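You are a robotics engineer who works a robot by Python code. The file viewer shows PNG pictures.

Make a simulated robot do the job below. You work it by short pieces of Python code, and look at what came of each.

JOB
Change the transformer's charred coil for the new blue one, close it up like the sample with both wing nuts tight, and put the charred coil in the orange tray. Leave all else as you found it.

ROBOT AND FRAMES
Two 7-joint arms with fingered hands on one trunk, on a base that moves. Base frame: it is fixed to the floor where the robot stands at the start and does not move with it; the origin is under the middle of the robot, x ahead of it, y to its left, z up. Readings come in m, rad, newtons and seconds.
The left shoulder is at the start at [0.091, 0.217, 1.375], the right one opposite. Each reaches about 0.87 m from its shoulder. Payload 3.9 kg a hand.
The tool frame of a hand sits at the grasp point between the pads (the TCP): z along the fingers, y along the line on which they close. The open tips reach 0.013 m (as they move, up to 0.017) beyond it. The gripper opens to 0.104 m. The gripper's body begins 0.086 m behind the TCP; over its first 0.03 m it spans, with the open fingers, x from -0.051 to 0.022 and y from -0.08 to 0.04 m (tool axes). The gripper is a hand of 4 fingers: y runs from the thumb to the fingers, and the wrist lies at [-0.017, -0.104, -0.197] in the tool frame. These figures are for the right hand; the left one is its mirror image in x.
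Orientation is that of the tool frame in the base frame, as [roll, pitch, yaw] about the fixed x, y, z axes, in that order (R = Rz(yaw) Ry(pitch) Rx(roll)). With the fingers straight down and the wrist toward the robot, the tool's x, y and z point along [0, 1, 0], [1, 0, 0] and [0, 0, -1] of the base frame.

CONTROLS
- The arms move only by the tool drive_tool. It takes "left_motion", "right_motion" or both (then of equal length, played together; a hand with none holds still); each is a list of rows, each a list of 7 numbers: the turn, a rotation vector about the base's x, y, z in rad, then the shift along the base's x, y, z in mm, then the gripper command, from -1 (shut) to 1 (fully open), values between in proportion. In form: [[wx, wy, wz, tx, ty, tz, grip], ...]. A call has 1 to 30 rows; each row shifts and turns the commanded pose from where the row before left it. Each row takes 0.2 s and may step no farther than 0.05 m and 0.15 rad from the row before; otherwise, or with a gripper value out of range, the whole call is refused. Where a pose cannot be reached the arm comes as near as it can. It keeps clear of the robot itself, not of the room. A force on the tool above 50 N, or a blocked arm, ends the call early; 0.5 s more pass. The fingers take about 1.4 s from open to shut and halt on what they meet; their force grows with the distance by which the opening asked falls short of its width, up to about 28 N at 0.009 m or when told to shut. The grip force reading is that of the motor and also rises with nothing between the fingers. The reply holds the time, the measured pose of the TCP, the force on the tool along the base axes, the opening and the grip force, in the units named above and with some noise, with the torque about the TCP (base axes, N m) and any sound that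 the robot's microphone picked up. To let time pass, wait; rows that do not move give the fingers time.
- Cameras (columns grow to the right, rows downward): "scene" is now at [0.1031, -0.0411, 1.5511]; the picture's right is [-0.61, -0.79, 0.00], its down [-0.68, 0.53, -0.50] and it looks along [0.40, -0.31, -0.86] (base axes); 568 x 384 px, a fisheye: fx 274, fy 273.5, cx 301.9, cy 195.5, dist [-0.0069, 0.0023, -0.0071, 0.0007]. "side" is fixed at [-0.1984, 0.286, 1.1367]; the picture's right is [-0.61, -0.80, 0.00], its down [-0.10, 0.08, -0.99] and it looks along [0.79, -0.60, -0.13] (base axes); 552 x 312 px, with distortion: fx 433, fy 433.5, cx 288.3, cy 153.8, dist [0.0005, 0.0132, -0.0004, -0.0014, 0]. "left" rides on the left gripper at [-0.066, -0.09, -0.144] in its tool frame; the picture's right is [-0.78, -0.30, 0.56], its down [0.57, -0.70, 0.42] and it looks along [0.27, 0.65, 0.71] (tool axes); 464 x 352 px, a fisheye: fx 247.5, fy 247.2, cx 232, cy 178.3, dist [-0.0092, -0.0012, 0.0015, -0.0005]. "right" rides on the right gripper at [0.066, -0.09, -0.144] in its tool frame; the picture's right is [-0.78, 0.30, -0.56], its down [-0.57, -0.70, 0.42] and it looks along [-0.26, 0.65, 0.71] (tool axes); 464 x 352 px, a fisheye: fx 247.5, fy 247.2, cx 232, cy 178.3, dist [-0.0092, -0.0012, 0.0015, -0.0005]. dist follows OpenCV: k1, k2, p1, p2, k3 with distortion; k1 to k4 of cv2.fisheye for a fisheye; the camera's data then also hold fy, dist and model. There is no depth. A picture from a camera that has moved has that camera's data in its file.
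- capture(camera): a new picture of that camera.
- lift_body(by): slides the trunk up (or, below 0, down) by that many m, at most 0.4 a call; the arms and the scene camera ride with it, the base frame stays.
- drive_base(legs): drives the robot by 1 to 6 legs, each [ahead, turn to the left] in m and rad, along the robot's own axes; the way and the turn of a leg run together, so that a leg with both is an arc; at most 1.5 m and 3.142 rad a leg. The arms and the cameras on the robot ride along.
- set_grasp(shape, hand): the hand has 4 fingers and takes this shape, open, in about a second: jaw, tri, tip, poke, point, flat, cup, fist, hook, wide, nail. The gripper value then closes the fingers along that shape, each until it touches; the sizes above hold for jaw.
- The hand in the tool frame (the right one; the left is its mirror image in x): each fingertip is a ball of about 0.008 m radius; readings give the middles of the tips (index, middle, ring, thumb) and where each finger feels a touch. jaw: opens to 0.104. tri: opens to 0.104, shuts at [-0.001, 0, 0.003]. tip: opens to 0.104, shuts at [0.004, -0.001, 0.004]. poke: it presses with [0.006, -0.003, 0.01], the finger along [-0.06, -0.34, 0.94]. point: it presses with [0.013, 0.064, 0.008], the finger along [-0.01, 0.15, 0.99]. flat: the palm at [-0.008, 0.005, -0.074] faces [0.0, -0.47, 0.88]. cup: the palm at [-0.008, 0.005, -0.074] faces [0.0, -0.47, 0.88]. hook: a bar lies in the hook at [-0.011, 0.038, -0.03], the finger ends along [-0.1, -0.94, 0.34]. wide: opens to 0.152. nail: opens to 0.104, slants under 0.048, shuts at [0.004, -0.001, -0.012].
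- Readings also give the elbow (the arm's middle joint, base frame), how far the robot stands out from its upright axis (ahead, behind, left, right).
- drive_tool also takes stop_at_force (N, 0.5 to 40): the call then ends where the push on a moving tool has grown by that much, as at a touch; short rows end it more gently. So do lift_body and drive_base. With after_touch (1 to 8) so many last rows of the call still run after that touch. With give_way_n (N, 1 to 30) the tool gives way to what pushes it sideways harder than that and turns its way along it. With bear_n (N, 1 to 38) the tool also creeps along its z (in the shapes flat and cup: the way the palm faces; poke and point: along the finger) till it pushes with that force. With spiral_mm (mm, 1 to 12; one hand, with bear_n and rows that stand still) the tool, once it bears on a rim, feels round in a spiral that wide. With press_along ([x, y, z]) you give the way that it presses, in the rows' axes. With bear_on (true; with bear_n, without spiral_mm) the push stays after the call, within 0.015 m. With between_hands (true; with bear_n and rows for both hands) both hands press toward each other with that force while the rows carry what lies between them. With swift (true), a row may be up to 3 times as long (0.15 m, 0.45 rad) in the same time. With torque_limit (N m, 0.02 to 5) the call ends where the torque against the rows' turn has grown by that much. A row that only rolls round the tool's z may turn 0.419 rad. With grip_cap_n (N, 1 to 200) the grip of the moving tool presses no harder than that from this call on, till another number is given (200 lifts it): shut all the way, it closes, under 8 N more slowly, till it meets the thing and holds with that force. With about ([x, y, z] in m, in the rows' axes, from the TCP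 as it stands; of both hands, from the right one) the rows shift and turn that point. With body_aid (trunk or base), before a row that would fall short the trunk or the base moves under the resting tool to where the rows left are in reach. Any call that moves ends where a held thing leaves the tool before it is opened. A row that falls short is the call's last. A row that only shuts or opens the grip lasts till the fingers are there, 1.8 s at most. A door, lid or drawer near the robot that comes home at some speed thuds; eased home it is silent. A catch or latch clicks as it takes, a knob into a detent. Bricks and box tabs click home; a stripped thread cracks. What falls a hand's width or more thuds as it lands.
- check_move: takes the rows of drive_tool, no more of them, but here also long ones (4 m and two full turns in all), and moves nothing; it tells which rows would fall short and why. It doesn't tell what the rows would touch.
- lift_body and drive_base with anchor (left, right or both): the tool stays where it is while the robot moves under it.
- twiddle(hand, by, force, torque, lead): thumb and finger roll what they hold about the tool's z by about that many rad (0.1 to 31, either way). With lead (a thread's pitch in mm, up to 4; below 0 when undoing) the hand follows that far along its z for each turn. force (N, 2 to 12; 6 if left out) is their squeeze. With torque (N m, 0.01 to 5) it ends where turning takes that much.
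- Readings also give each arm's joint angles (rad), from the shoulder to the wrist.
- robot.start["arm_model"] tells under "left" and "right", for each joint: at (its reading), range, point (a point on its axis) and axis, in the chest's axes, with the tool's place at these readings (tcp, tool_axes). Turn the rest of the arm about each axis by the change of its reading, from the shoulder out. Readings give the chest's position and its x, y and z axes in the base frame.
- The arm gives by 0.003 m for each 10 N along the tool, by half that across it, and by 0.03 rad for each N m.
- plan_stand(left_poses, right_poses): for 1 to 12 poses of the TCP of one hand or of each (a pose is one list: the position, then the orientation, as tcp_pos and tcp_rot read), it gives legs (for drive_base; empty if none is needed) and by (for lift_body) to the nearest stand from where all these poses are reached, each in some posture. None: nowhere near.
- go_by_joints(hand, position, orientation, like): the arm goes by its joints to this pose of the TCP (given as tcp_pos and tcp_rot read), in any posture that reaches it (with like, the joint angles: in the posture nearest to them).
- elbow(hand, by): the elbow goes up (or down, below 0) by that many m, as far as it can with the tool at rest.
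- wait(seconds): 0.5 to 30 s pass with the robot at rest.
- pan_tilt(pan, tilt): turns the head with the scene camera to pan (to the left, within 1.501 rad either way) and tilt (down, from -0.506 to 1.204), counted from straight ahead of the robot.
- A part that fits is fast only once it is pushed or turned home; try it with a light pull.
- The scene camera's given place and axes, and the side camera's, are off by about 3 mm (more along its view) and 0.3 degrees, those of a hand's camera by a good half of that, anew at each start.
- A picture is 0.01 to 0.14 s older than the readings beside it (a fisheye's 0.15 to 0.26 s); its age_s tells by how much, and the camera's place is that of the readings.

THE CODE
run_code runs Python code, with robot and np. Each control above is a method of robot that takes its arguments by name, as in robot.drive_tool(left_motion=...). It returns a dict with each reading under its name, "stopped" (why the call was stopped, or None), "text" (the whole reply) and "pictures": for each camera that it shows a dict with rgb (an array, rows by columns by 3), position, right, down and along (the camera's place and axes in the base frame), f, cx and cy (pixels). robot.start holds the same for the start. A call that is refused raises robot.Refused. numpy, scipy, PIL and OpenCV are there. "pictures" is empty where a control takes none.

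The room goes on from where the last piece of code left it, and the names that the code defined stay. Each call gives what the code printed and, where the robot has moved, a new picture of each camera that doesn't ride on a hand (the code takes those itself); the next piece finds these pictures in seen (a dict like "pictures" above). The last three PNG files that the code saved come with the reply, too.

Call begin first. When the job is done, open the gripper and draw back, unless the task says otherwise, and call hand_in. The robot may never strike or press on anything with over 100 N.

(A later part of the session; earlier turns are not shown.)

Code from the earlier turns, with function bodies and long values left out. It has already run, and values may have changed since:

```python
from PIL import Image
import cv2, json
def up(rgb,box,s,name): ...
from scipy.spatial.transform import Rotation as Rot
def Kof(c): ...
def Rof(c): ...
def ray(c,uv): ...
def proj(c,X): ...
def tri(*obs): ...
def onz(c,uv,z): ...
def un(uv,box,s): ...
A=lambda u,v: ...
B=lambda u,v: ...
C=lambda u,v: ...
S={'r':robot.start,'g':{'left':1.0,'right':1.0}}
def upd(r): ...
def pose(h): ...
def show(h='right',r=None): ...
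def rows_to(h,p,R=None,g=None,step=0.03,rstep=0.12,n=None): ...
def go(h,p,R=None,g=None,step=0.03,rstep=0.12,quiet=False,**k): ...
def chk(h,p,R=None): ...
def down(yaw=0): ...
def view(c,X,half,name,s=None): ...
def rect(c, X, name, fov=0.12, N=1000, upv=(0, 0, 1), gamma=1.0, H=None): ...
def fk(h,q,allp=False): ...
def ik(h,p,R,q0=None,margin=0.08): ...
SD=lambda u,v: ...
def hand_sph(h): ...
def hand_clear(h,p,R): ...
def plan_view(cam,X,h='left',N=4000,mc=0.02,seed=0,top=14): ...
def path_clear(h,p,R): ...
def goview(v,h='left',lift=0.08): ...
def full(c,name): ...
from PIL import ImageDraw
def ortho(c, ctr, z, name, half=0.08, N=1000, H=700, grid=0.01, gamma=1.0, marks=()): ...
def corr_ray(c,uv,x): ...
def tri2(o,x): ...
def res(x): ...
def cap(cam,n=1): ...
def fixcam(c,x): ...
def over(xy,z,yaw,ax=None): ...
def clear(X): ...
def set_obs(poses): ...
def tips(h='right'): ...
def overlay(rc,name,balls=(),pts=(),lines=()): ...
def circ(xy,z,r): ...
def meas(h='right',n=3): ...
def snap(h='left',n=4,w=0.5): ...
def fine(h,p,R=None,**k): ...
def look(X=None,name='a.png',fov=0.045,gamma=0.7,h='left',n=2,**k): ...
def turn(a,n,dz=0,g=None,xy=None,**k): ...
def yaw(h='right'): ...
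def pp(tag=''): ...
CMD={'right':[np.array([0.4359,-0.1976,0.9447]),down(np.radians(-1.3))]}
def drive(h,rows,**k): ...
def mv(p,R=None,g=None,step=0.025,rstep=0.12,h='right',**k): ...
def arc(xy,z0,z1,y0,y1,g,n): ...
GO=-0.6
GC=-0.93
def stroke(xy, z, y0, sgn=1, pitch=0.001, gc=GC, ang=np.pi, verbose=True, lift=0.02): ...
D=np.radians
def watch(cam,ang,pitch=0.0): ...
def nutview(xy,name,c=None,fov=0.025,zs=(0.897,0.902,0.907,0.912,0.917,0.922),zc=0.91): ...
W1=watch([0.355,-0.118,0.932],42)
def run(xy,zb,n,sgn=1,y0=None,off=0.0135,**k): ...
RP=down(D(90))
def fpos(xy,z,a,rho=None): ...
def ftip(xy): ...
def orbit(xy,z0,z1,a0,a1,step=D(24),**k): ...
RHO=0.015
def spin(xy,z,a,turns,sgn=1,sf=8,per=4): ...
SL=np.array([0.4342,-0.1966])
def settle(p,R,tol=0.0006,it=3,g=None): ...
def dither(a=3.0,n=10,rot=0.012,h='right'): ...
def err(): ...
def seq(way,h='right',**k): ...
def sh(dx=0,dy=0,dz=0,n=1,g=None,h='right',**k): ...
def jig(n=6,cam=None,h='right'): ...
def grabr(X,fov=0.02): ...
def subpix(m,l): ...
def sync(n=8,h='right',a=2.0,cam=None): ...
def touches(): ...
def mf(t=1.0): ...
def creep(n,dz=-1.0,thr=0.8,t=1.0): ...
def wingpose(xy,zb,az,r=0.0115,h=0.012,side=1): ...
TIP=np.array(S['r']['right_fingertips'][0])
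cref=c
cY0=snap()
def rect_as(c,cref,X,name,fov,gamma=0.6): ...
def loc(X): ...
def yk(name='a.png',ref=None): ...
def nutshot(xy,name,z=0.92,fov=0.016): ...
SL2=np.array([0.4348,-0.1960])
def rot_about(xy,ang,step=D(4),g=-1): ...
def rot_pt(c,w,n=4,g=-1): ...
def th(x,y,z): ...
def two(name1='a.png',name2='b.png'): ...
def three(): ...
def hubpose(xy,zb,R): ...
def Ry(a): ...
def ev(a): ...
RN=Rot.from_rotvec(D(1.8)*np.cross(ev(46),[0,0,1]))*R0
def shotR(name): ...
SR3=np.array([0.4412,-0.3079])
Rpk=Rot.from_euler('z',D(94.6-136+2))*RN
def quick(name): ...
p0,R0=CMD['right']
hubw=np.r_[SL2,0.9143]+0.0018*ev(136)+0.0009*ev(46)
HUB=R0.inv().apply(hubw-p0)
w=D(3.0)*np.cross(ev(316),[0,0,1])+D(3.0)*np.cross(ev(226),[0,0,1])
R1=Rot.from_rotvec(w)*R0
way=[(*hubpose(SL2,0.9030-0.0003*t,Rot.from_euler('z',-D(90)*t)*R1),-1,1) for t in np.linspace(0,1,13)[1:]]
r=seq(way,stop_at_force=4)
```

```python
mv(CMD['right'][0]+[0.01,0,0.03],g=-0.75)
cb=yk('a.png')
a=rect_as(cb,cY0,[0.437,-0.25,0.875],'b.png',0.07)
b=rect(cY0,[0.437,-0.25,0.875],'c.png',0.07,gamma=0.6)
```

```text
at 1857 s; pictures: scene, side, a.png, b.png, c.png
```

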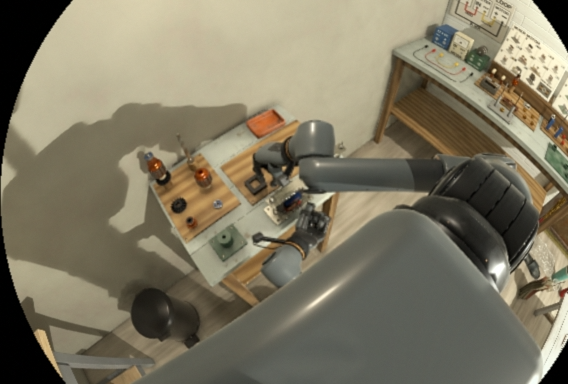

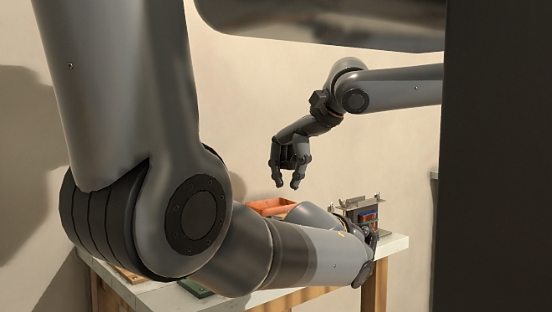

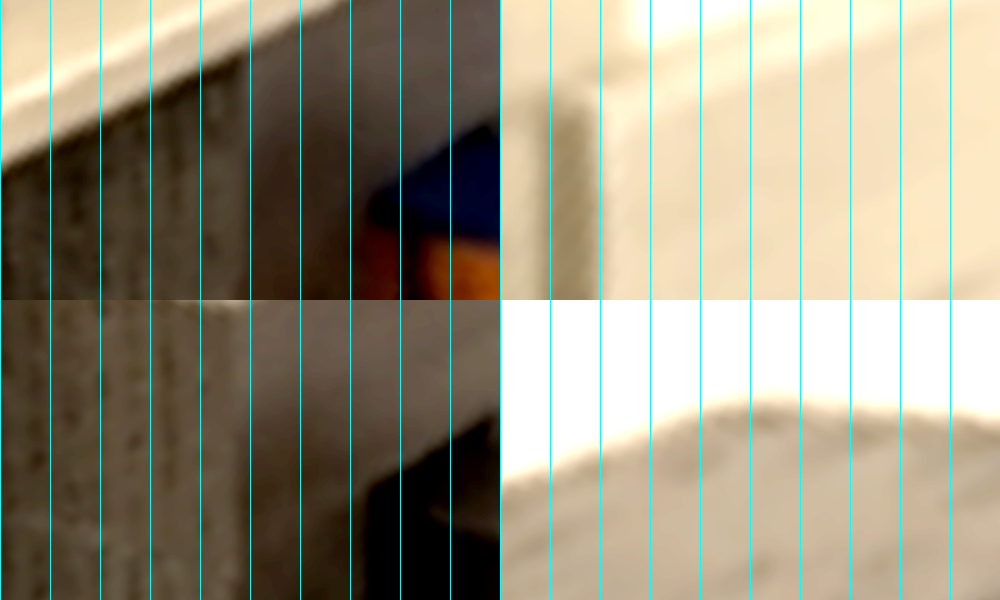

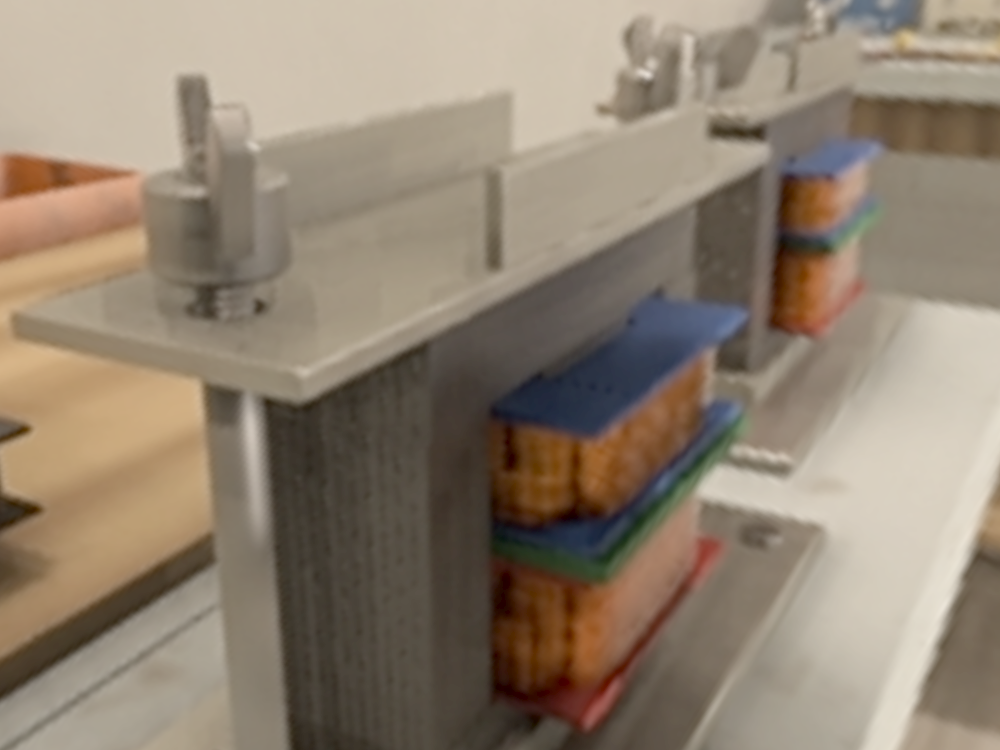

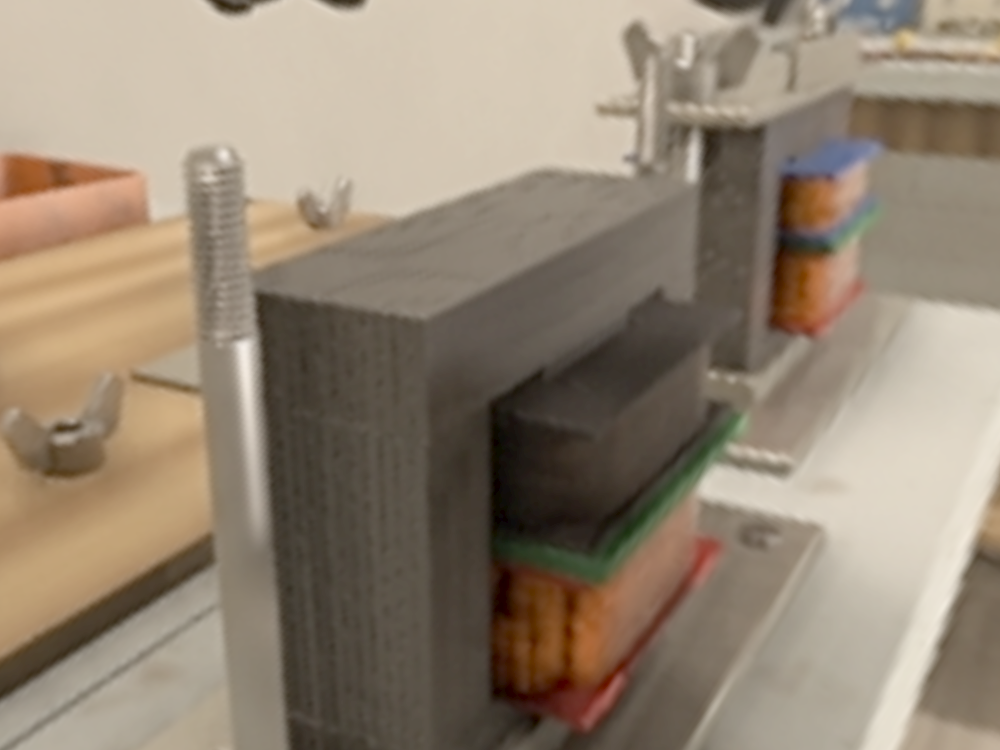

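```python
print(RP.as_euler('xyz'),RHO,TIP)
mv([0.46,-0.24,0.99],down(D(50)),g=-0.75,step=0.02,rstep=0.1)
mv([0.46,-0.26,0.99],RP,g=-0.75,step=0.02,rstep=0.1)
upd(robot.set_grasp(shape='point',hand='right')); S['g']['right']=1
meas(); print(S['r']['right_fingertips'])
aL=D(233); zL=0.9142
mv(*fpos(SL2,0.945,aL),g=1,step=0.015)
print(sync(6))
mv(*fpos(SL2,0.93,aL),g=1,step=0.008)
r=mv(*fpos(SL2,zL,aL),g=1,step=0.003,stop_at_force=3); print(r['stopped']); ftip(SL2)
zL,aL,ok=spin(SL2,zL,aL,1,sgn=-1,sf=7)
print(zL,np.degrees(aL),ok)
nutview(SL,'a.png')
```

```text
[3.1416 0.     3.1416] 0.015 [ 0.013   0.0615 -0.0014]
[[ 0.0135  0.0629 -0.0003]
 [-0.0106 -0.0075 -0.0562]
 [-0.0299 -0.0098 -0.0609]
 [ 0.0183  0.0301 -0.0264]]
(array([ 0.27, -0.32,  0.25]), array([0.84, 0.69, 0.3 ]), array([ 1.7, -4.7, -4.8]))
   STOP: stopped in row 6 (right hand): the force on the tool changed by as much as was asked; the commanded pose now lies on the row's line, as far along as the tool got
stopped in row 6 (right hand): the force on the tool changed by as much as was asked; the commanded pose now lies on the row's line, as far along as the tool got
  tip rho 14.0 az -131 z 916.2 F [ 0.1  0.1 -0.6] ['right_touch: [[0.0086, 0.0703, 0.0045], -, -, -]']
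  tip rho 15.1 az 152 z 911.1 F [-1.2 -1.3 -0.5] ['right_touch: [[0.006, 0.0645, -0.0009], -, -, -]']
  tip rho 15.5 az 54 z 910.6 F [-0.5 -0.2  0. ] ['right_touch: [[0.02, 0.0614, -0.0026], -, -, -]']
  tip rho 14.1 az -33 z 912.0 F [ 3.3  0.5 -0.6] ['right_touch: [[0.0179, 0.0685, 0.0031], -, -, -]']
  tip rho 16.3 az -128 z 912.3 F [ 0.8 -1.9 -1.4] ['right_touch: [[0.0173, 0.0683, -0.0017], -, -, -]']
0.9132000000000001 -126.99999999999999 True
at 1883 s; pictures: scene, side, a.png
```

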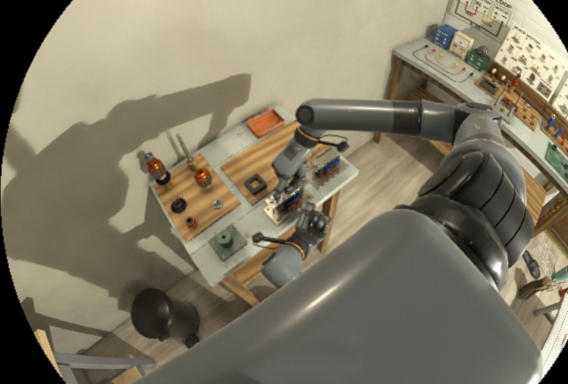

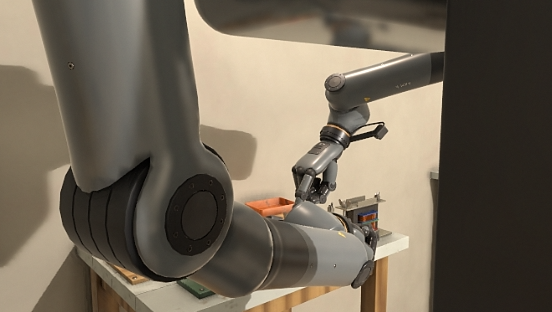

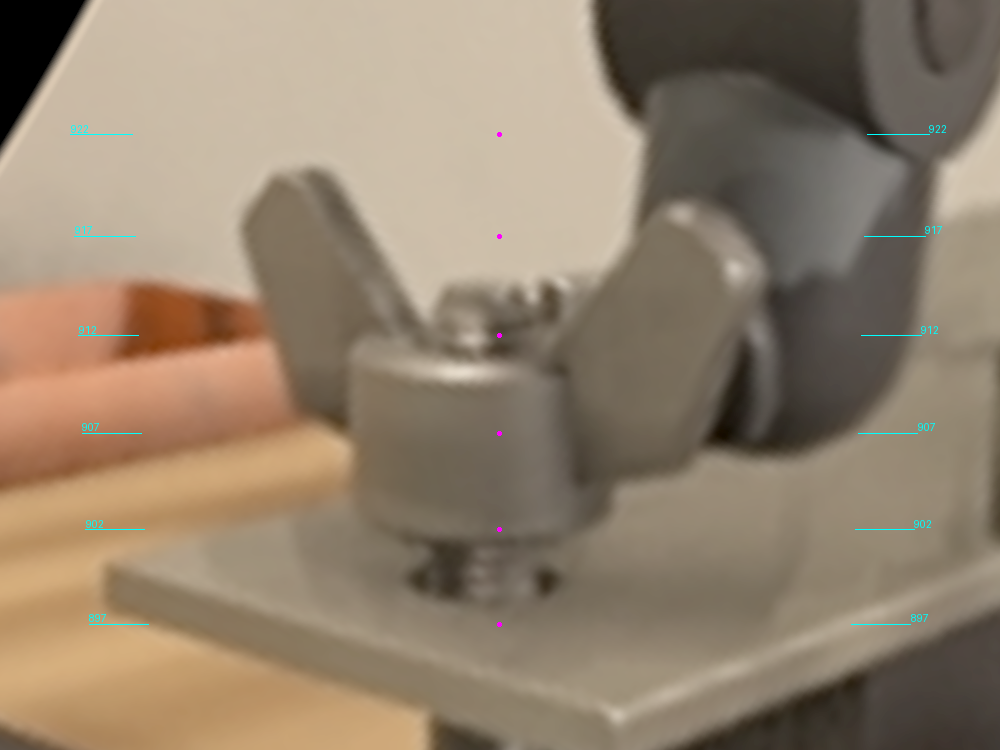

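```python
meas(); print(CMD['right'][0],pose('right')[0],S['r']['right_fingertips'][0])
TIP=np.array([0.0135,0.0629,-0.0003])
def nv(name): 
    c=snap(n=3); q=dict(cref); q['rgb']=c['rgb']; return nutview(SL,name,c=q)
nv('a.png')
zL=0.9135
zL,aL,ok=spin(SL2,zL,aL,2,sgn=-1,sf=7)
print(zL,np.degrees(aL),ok)
nv('b.png')
```

```text
[ 0.4388 -0.2695  0.9118] [ 0.4382 -0.2694  0.9123] [0.0132 0.0626 0.0002]
  tip rho 16.2 az 142 z 914.5 F [-1.4 -1.6 -0.3] ['right_touch: [[0.007, 0.0664, -0.0026], -, -, -]']
  tip rho 17.7 az 64 z 915.1 F [-1.8  0.8 -0.5] ['right_touch: [[0.0105, 0.0611, -0.0029], -, -, -]']
  tip rho 16.8 az -37 z 912.9 F [1.8 1.7 0. ] ['right_touch: [[0.0182, 0.0594, -0.003], -, -, -]']
  tip rho 16.7 az -120 z 912.4 F [ 1.4 -1.3  0.1] ['right_touch: [[0.0179, 0.068, -0.0023], -, -, -]']
  tip rho 16.5 az 142 z 912.2 F [-1.4 -1.8  0.1] ['right_touch: [[0.007, 0.067, -0.0019], -, -, -]']
  tip rho 14.6 az 56 z 911.9 F [-1.6  0.  -0.3] []
  tip rho 13.7 az -36 z 912.2 F [ 0.6 -0.4  0.1] ['right_touch: [[0.018, 0.0685, 0.0034], -, -, -]']
  tip rho 16.2 az -118 z 910.5 F [ 1.4 -2.   0. ] ['right_touch: [[0.0174, 0.0679, -0.0018], -, -, -]']
0.9115000000000002 -847.0 True
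at 1902 s; pictures: scene, side, a.png, b.png
```

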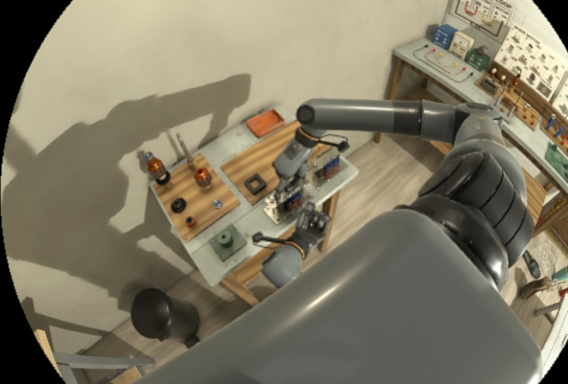

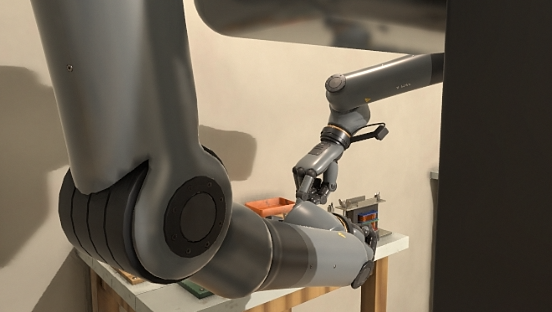

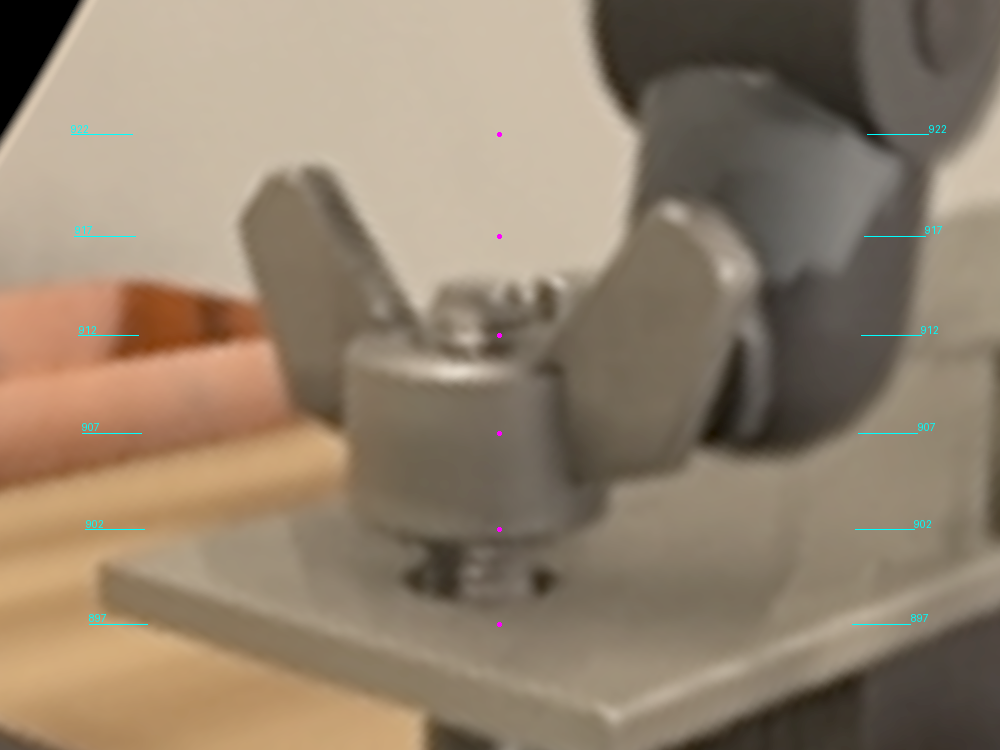

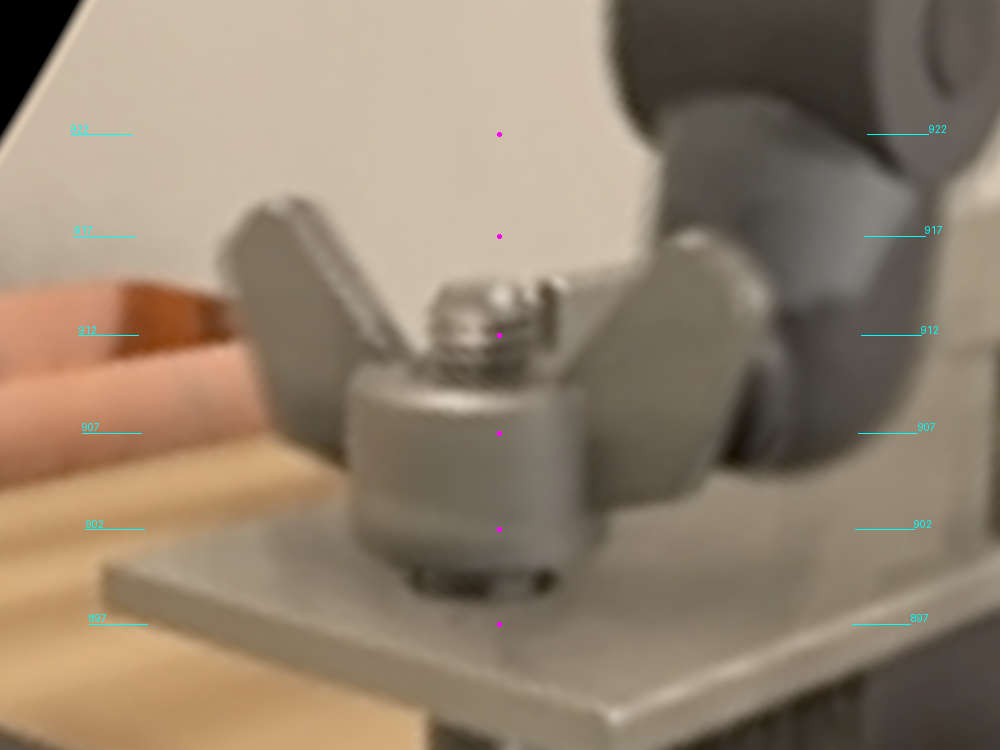

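```python
def spin(xy,z,a,turns,sgn=1,sf=8,per=4,pitch=0.0008):
    for i in range(int(round(turns*per))):
        z1=z+sgn*pitch/per; a1=a+sgn*2*np.pi/per
        r=orbit(xy,z,z1,a,a1,step=D(15),stop_at_force=sf); ftip(xy)
        if r['stopped']: return z,a,False
        z,a=z1,a1
    return z,a,True
zL=0.9118
zL,aL,ok=spin(SL2,zL,aL,2,sgn=-1,sf=6)
print(zL,np.degrees(aL),ok)
if ok:
    orbit(SL2,zL,zL,aL,aL+D(25)); mv(*fpos(SL2,0.945,aL+D(25)),g=1,step=0.008)
    nv('a.png')
    aR=D(220)
    mv(*fpos(SR3,0.945,aR),g=1,step=0.02); print(sync(6))
    shotR('b.png')
    cbr=snap('right',n=4); o=ortho(cbr,SR3,0.9195,'c.png',half=0.04,gamma=1.0,marks=[SR3])
```

```text
tip rho 17.1 az 137 z 910.8 F [-1.1 -2.1  0.1] ['right_touch: [[0.0065, 0.0672, -0.0017], -, -, -]']
  tip rho 19.4 az 63 z 913.8 F [0.6 3.  0.9] ['right_touch: [[0.0118, 0.0609, -0.0021], -, -, -]']
  tip rho 17.5 az -40 z 910.8 F [1.5 2.3 0.4] ['right_touch: [[0.0189, 0.06, -0.0015], -, -, -]']
  tip rho 15.0 az -124 z 908.7 F [ 1.3 -0.7 -0.4] ['right_touch: [[0.0175, 0.068, -0.0023], -, -, -]']
  tip rho 16.6 az 136 z 911.2 F [-1.3 -0.4  0.4] ['right_touch: [[0.0069, 0.0676, -0.0007], -, -, -]']
  tip rho 16.1 az 63 z 911.2 F [-1.7  0.6 -0.6] ['right_touch: [[0.0104, 0.06, -0.0036], -, -, -]']
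  tip rho 15.7 az -23 z 910.2 F [1.2 3.6 0.1] ['right_touch: [[0.0167, 0.0596, -0.0039], -, -, -]']
   STOP: stopped in row 6 (right hand): the force on the tool changed by as much as was asked; the commanded pose now lies on the row's line, as far along as the tool got
  tip rho 21.2 az -69 z 909.2 F [ 0.8 -2.  -0.6] ['right_touch: [[0.0193, 0.0611, -0.0004], -, -, -]']
0.9104000000000002 -1477.0000000000007 False
at 1917 s; pictures: scene, side
```

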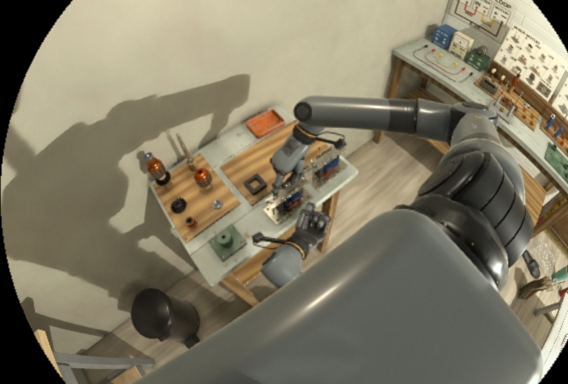

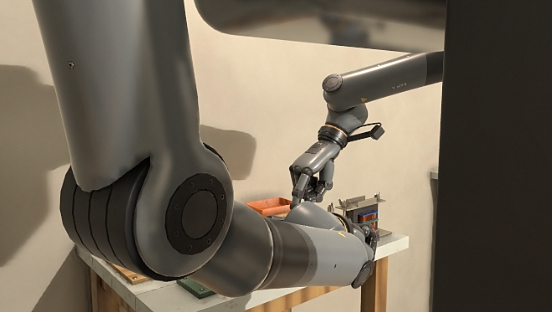

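```python
nv('a.png')
meas(); print(CMD['right'][0],pose('right')[0],S['r']['right_fingertips'][0])
sh(dx=2,dy=1); sh(dz=30,n=5)
nv('b.png')
cb=snap(n=3); rect_as(cb,cY0,[0.437,-0.25,0.895],'c.png',0.06)
```

```text
[ 0.453  -0.2738  0.9104] [ 0.4526 -0.2719  0.9108] [0.0138 0.0628 0.0004]
at 1926 s; pictures: scene, side, a.png, b.png, c.png
```

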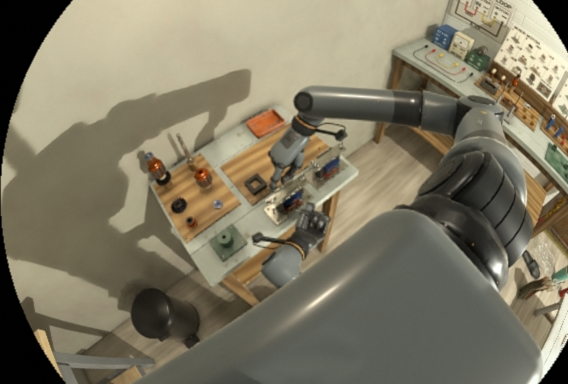

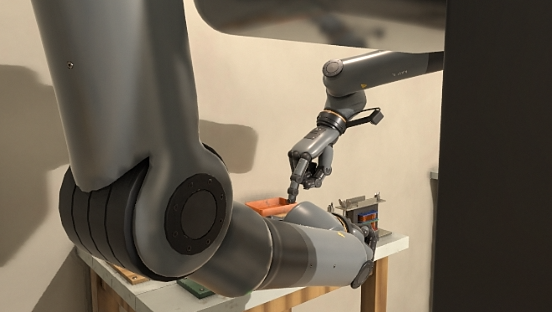

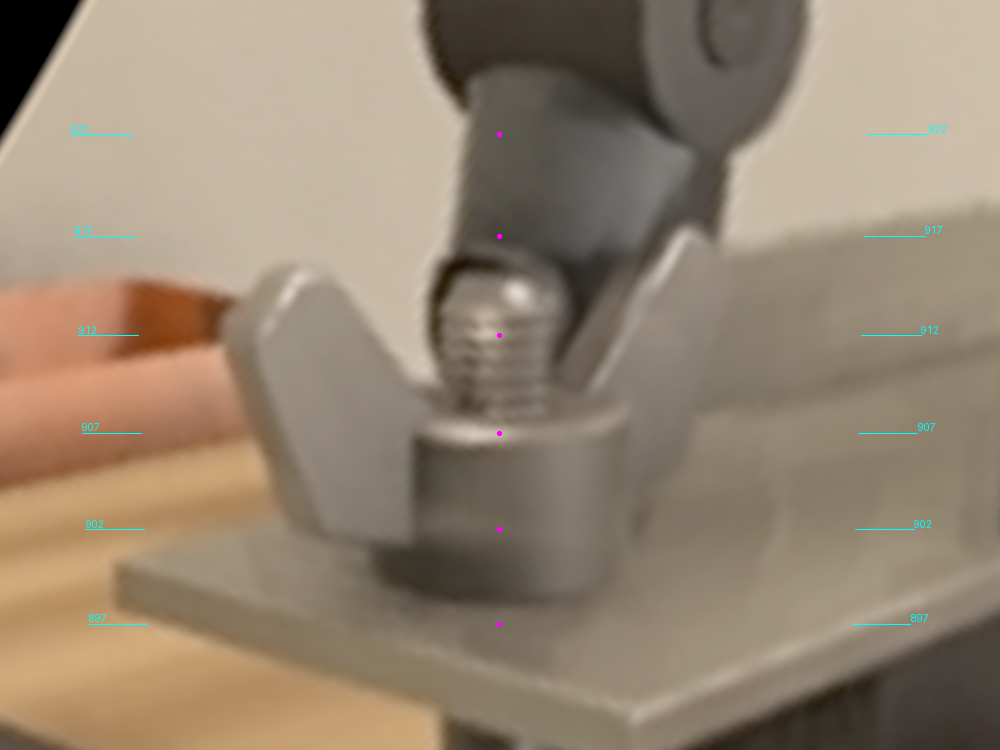

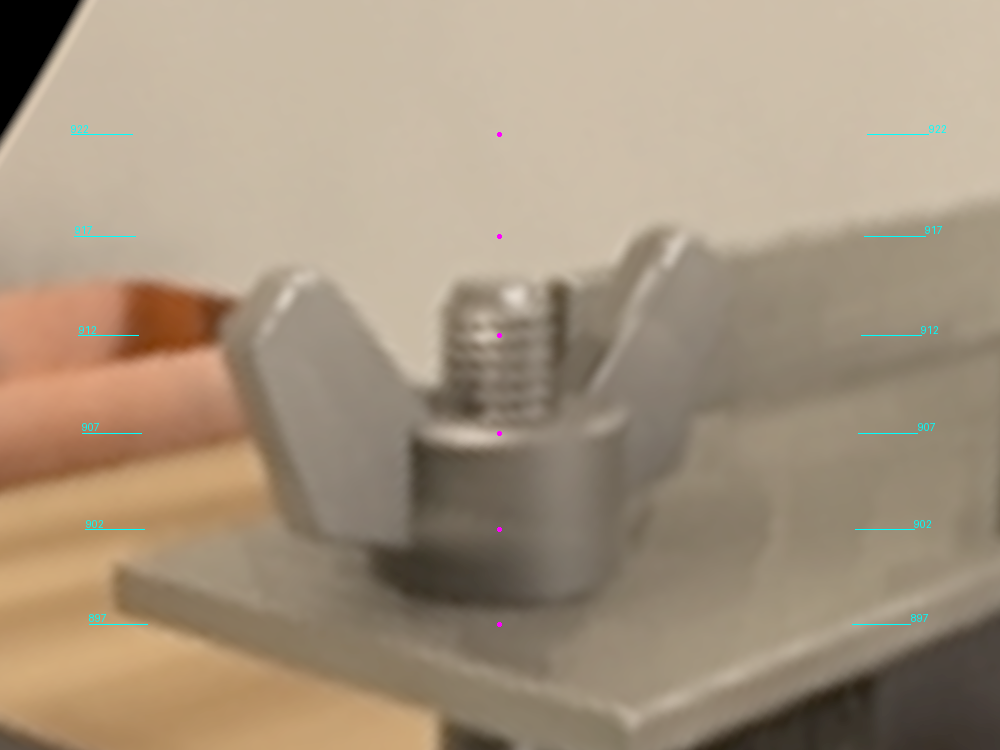

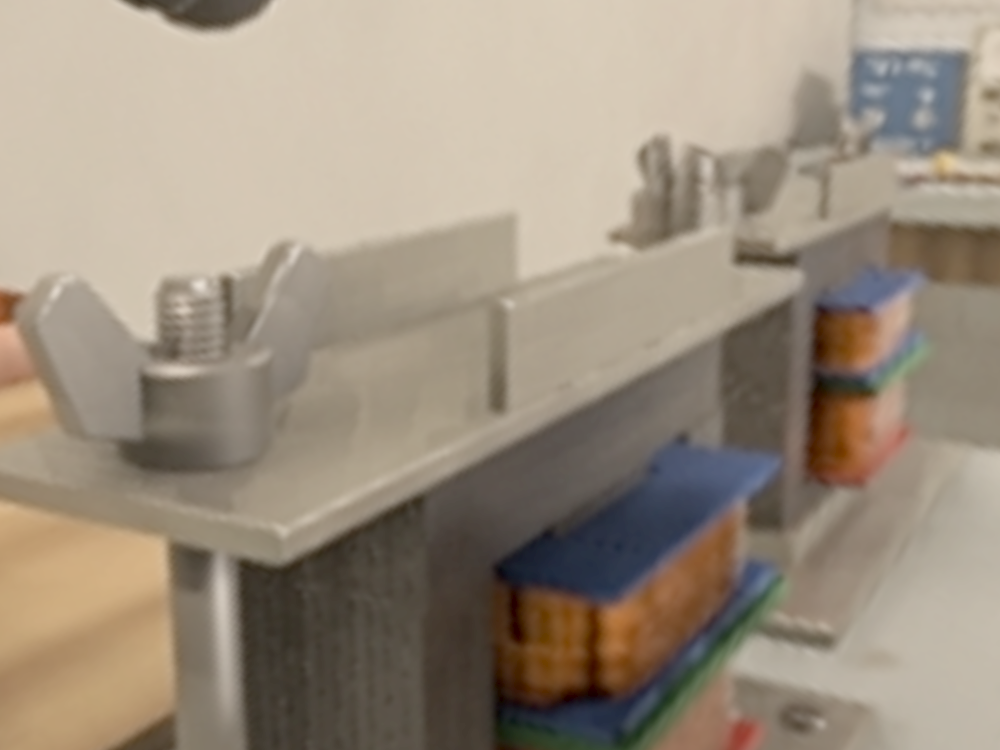

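```python
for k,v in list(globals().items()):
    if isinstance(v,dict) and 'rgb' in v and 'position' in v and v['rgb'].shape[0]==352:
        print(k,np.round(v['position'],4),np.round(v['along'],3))
def reg(c,c0,X,fov=0.012):
    a=rect_as(c,c0,X,None,fov)['rgb']; b=rect(c0,X,None,fov,gamma=0.6)['rgb']
    a=cv2.resize(a,(250,187)).astype(np.float32).mean(2); b=cv2.resize(b,(250,187)).astype(np.float32).mean(2)
    m=cv2.matchTemplate(a,b[30:-30,40:-40],cv2.TM_CCOEFF_NORMED); _,mx,_,l=cv2.minMaxLoc(m)
    return np.round((np.array(l)-[40,30])*2*fov/250*1000,2),round(mx,2)
for nm,X in dict(screw=[0.412,-0.285,0.826],coil=[0.415,-0.228,0.858],samplecoil=[0.432,-0.39,0.86],stud=[0.435,-0.196,0.86],tray=[0.715,-0.44,0.845]).items():
    print(nm,reg(cb,cY0,X,0.015))
print(cb['position'],S['r']['chest position'])
```

```text
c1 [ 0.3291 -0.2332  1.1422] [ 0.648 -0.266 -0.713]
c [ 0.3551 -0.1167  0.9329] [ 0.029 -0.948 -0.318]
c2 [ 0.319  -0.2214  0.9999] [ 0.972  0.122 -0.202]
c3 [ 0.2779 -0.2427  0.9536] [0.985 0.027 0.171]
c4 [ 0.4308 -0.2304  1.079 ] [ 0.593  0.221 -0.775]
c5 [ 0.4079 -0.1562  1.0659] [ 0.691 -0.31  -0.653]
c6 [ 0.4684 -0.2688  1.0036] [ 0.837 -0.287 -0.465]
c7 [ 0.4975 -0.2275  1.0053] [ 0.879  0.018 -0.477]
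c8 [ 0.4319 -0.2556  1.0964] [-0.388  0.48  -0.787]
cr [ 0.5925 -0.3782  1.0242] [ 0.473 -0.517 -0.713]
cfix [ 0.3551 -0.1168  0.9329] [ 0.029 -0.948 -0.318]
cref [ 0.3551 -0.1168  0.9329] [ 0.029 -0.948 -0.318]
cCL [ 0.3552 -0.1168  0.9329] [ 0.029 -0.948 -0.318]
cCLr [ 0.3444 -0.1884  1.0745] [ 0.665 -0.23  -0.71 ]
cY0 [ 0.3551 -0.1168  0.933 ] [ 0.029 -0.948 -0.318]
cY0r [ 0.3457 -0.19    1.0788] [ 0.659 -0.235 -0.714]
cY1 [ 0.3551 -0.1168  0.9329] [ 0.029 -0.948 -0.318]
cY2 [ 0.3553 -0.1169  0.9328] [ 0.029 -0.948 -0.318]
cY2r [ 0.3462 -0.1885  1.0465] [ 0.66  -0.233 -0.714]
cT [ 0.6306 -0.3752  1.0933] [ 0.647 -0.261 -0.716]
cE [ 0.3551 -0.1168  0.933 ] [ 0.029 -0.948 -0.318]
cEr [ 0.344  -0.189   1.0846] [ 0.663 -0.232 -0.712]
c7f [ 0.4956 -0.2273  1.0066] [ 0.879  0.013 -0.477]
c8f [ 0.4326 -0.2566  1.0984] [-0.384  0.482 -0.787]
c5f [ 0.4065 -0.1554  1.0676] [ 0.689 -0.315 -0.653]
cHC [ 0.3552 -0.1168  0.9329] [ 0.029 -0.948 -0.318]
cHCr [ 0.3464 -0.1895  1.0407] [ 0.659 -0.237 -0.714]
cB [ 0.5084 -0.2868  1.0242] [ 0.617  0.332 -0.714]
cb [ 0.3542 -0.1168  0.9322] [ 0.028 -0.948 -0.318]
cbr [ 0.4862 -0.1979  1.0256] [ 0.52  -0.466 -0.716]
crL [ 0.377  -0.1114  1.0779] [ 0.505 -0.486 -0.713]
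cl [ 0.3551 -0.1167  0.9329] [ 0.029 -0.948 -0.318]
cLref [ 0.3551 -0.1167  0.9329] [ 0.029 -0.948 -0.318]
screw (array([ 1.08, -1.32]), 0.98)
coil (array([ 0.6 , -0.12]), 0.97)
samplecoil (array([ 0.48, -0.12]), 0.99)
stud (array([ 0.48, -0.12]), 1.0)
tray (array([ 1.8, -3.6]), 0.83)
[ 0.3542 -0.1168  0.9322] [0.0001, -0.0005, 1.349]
at 1926 s; pictures: none, as the robot has not moved
```

```python
cb=snap(n=5); cref=cb; cLref=cb
aR=D(218)
mv(*fpos(SL2,0.95,D(-60)),g=1,step=0.01)
mv(*fpos(SR3,0.95,aR),g=1,step=0.02); print(sync(6))
shotR('b.png')
cbr=snap('right',n=4); o=ortho(cbr,SR3,0.9195,'c.png',half=0.04,gamma=1.0,marks=[SR3])
```

```text
(array([-1.1 ,  1.25,  0.6 ]), array([0.41, 0.78, 0.59]), array([ 3. , -3. ,  6.2]))
at 1943 s; pictures: scene, side, b.png, c.png
```

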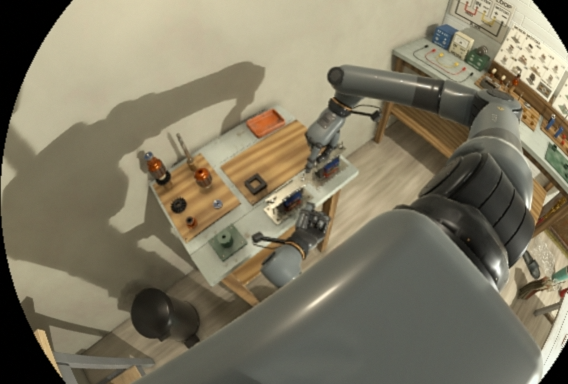

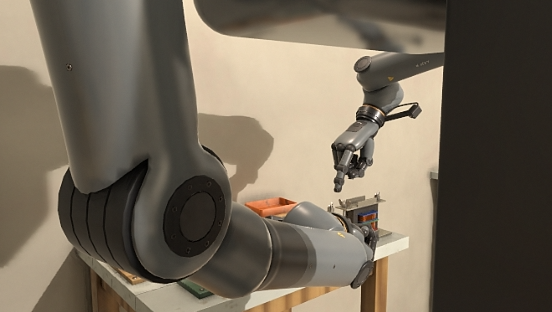

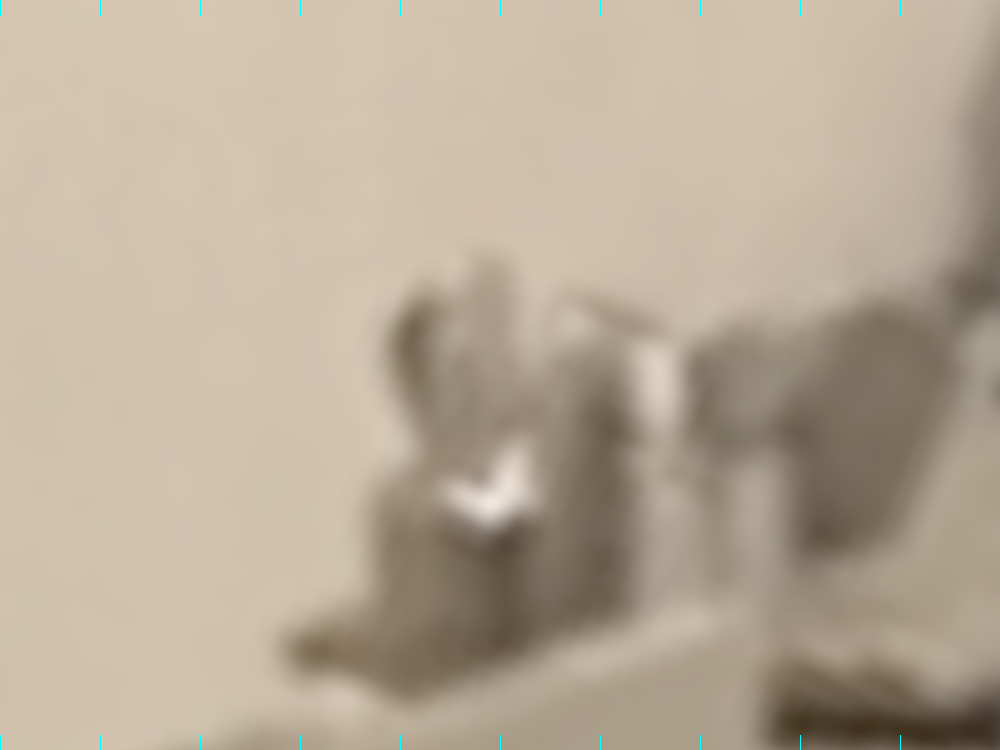

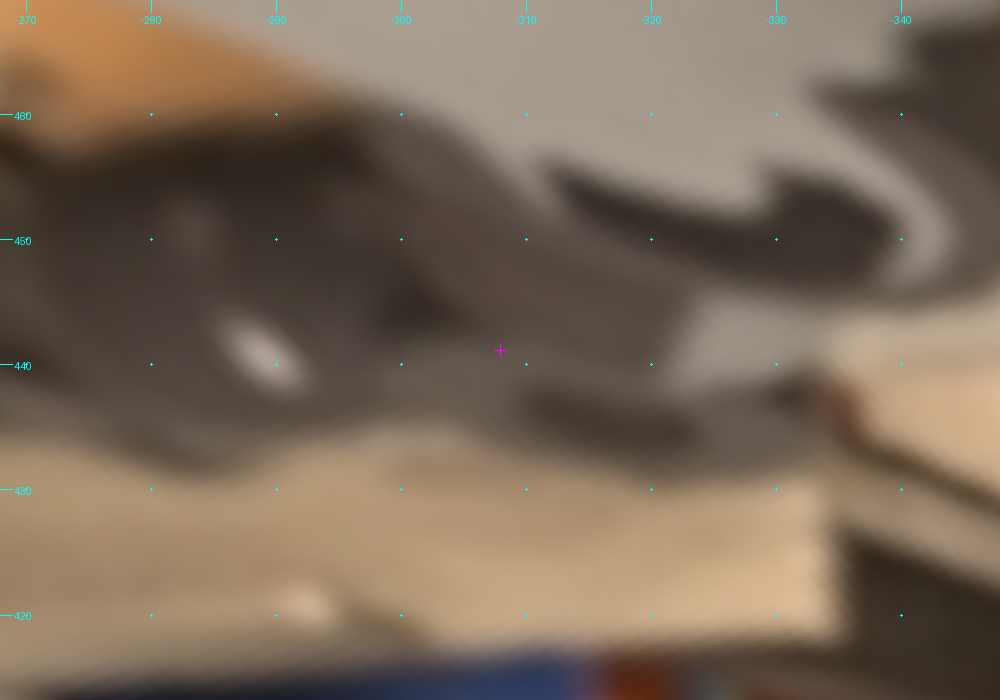

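```python
c=snap(n=5); print(c['position'],c['along'],cb['position'],cb['along'])
print(S['r']['text'])
print(W1 if 'W1' in globals() else None)
rect(c,np.r_[SR3,0.912],'a.png',0.02,gamma=0.7)
```

```text
[ 0.3542 -0.1168  0.9322] [ 0.0279 -0.9476 -0.3183] [ 0.3542 -0.1168  0.9322] [ 0.0279 -0.9476 -0.3182]
time: 1946.3
left_tcp_pos: [0.3523, -0.2985, 0.9091]
left_tcp_rot: [-1.232, -0.204, -2.755]
left_contact_force: [0.2, -0.4, 0.7]
left_mean force: [0.32, -0.05, 0.1]
left_ft_torque: [-0.01, 0.0, 0.02]
left_finger_gap: 0.0001
left_gripper_force: 0.1
left_shape: fist
left_fingertips: [[-0.0075, -0.0046, -0.0564], [0.0111, -0.0069, -0.0563], [0.0306, -0.0099, -0.0619], [-0.0211, 0.0163, -0.0173]]
left_joint angles: [0.061, -0.038, -1.223, 1.176, -0.386, 0.04, -2.505]
left_elbow: [0.0985, 0.184, 1.0609]
right_tcp_pos: [0.4419, -0.3777, 0.9507]
right_tcp_rot: [3.139, 0.003, -3.135]
right_contact_force: [0.1, 0.0, -0.7]
right_mean force: [-0.19, -0.24, -0.21]
right_ft_torque: [0.02, -0.01, 0.04]
right_finger_gap: 0.0001
right_gripper_force: 0.2
right_shape: point
right_fingertips: [[0.0138, 0.0628, 0.0004], [-0.0106, -0.0075, -0.0562], [-0.0299, -0.0098, -0.0609], [0.018, 0.0298, -0.0262]]
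right_joint angles: [0.26, 1.381, -0.574, 1.682, 2.033, -1.164, -1.527]
right_elbow: [0.1367, -0.5013, 1.2886]
trunk travel left (down, up): [-0.802, 0.138]
robot x, y, heading: [0.0018, 0.0013, -0.003]
stands out: [0.497, 0.235, 0.283, 0.565]
chest position: [0.0002, 0.0025, 1.348]
chest axes: [[1.0, -0.0014, -0.0001], [0.0014, 1.0, 0.0002], [0.0001, -0.0002, 1.0]]
head pan, tilt: [-0.658, 1.042]
(array([ 0.3518, -0.2987,  0.909 ]), Rotation.from_matrix(array([[-0.904 , -0.0517,  0.4244],
                            [-0.3753, -0.3795, -0.8457],
                            [ 0.2047, -0.9237,  0.3237]])))
at 1946 s; pictures: scene, side, a.png
```

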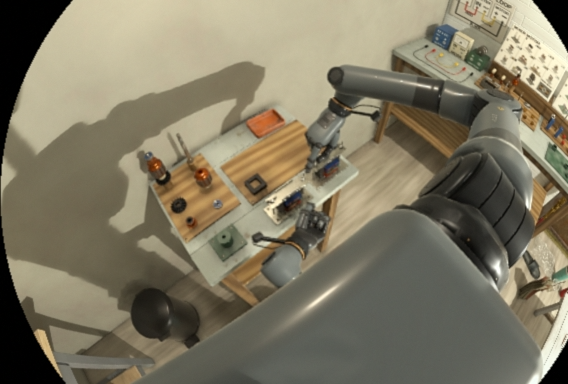

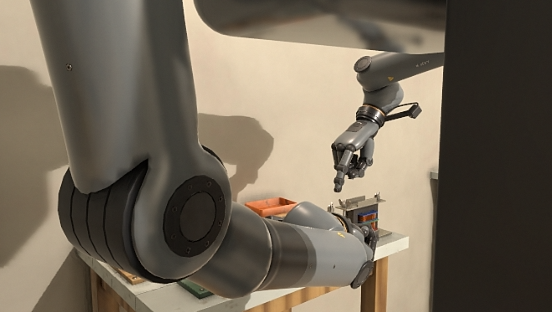

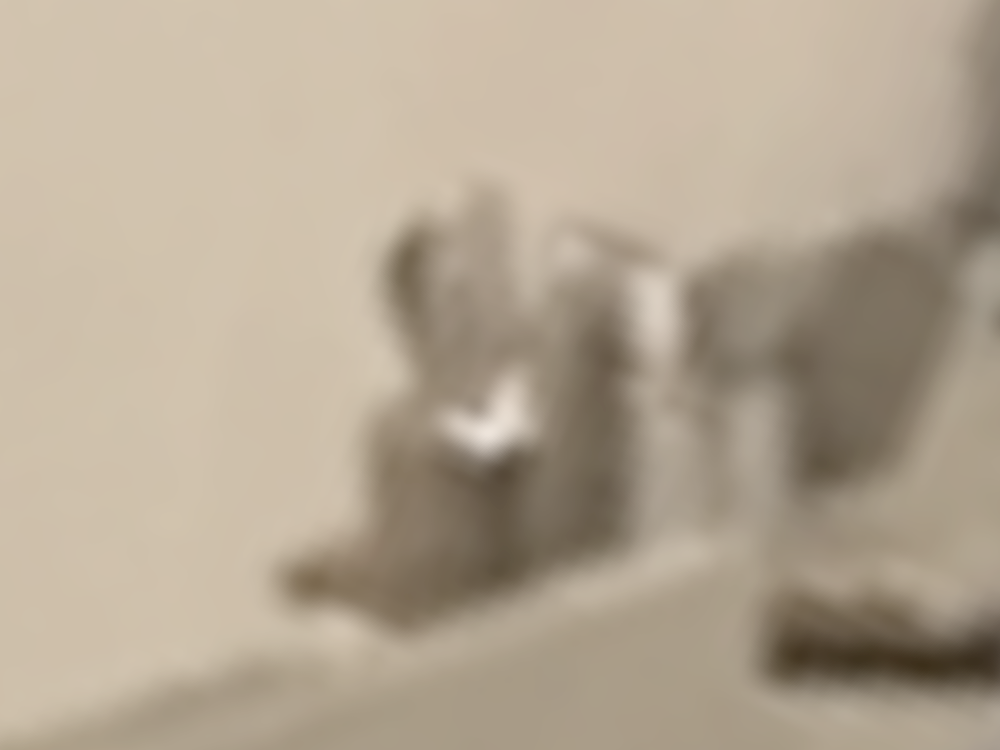

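```python
TIP=np.array([0.0137,0.0628,0.0003]); zR=0.9148
mv(*fpos(SR3,0.93,aR,rho=0.0165),g=1,step=0.008)
r=mv(*fpos(SR3,zR,aR,rho=0.0165),g=1,step=0.003,stop_at_force=3); print(r['stopped']); ftip(SR3)
if not r['stopped']:
    zR,aR,ok=spin(SR3,zR,aR,1.25,sgn=-1,sf=6)
    print(zR,np.degrees(aR),ok)
shotR('a.png')
```

```text
None
  tip rho 16.4 az -141 z 915.6 F [-0.7  0.4  0.1] []
  tip rho 13.5 az 137 z 915.5 F [-2.  -2.6 -0.2] ['right_touch: [[0.0071, 0.0622, -0.0017], -, -, -]']
  tip rho 21.4 az 52 z 917.6 F [0.7 3.7 0.8] ['right_touch: [[0.0172, 0.0639, -0.0002], -, -, -]']
  tip rho 16.2 az -52 z 914.1 F [-0.3 -1.1 -0.3] []
  tip rho 16.4 az -135 z 913.0 F [ 1.1 -1.5 -0.3] ['right_touch: [[0.0158, 0.0688, -0.0009], -, -, -]']
  tip rho 21.2 az 118 z 915.9 F [-0.9  1.3 -1.1] ['right_touch: [[0.0078, 0.0648, -0.0011], -, -, -]']
0.9138000000000001 -232.00000000000003 True
at 1961 s; pictures: scene, side, a.png
```

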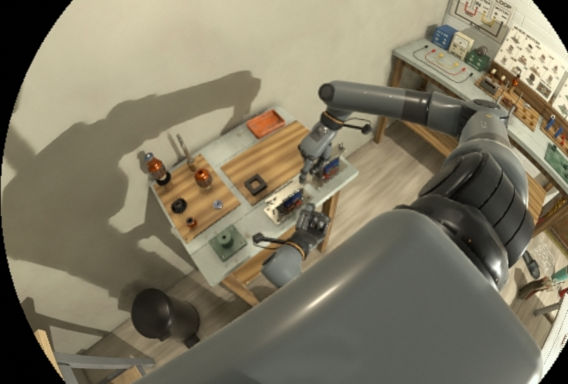

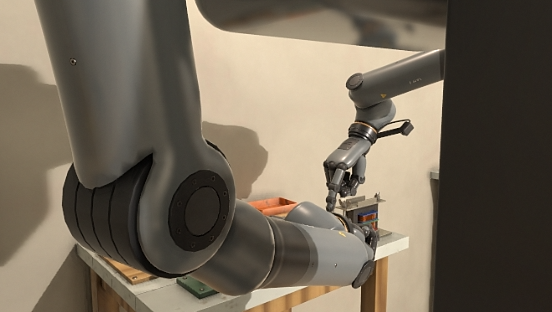

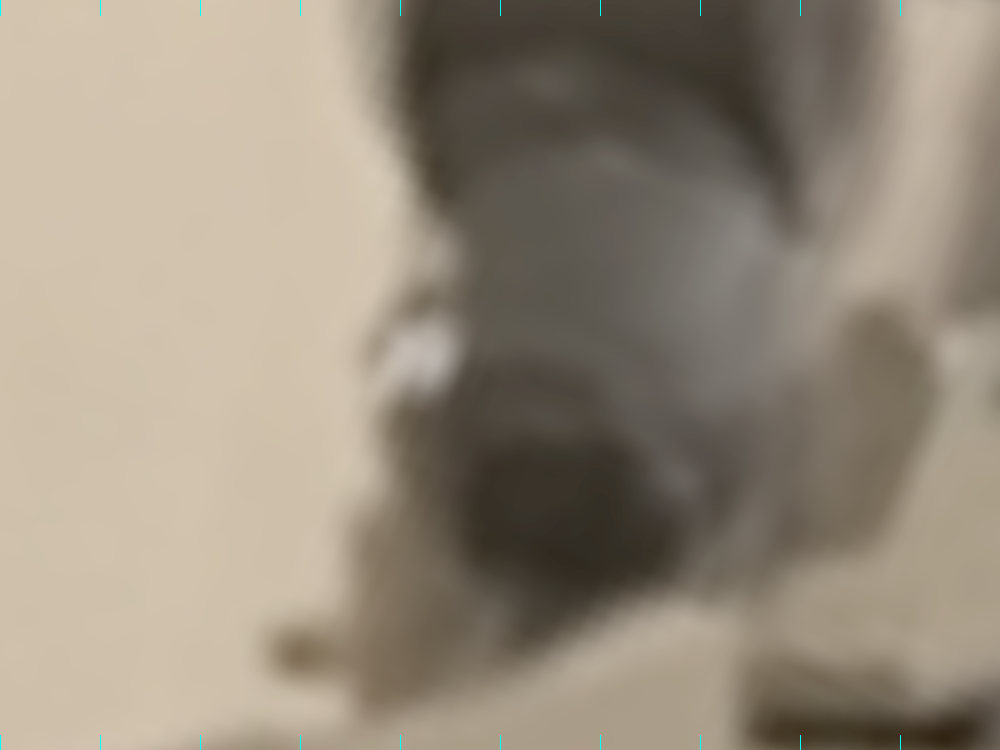

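```python
sh(dx=-2,dy=2); sh(dz=25,n=4)
mv([0.45,-0.31,0.985],RP,g=1,step=0.02)
upd(robot.set_grasp(shape='tri',hand='right')); S['g']['right']=1
seq([(None,None,GO,1)])
mv(*over(SR3,0.96,D(90)),g=GO,step=0.01); print(sync(6))
mv(*over(SR3,0.95,D(90)),g=GO,step=0.01)
shotR('a.png')
cbr=snap('right',n=4); o=ortho(cbr,SR3,0.9185,'b.png',half=0.04,gamma=1.0,marks=[SR3])
print(GO,GC,S['r']['right_fingertips'],S['r']['right_elbow'])
```

```text
(array([ 0.07, -0.5 ,  0.  ]), array([0.22, 0.68, 0.55]), array([-6.2,  4. , -1.2]))
-0.6 -0.93 [[0.0078, 0.0175, 0.0039], [-0.011, 0.0182, 0.0042], [-0.0301, -0.0071, -0.0541], [-0.0003, -0.0186, 0.0029]] [0.1411, -0.4969, 1.2812]
at 1980 s; pictures: scene, side, a.png, b.png
```

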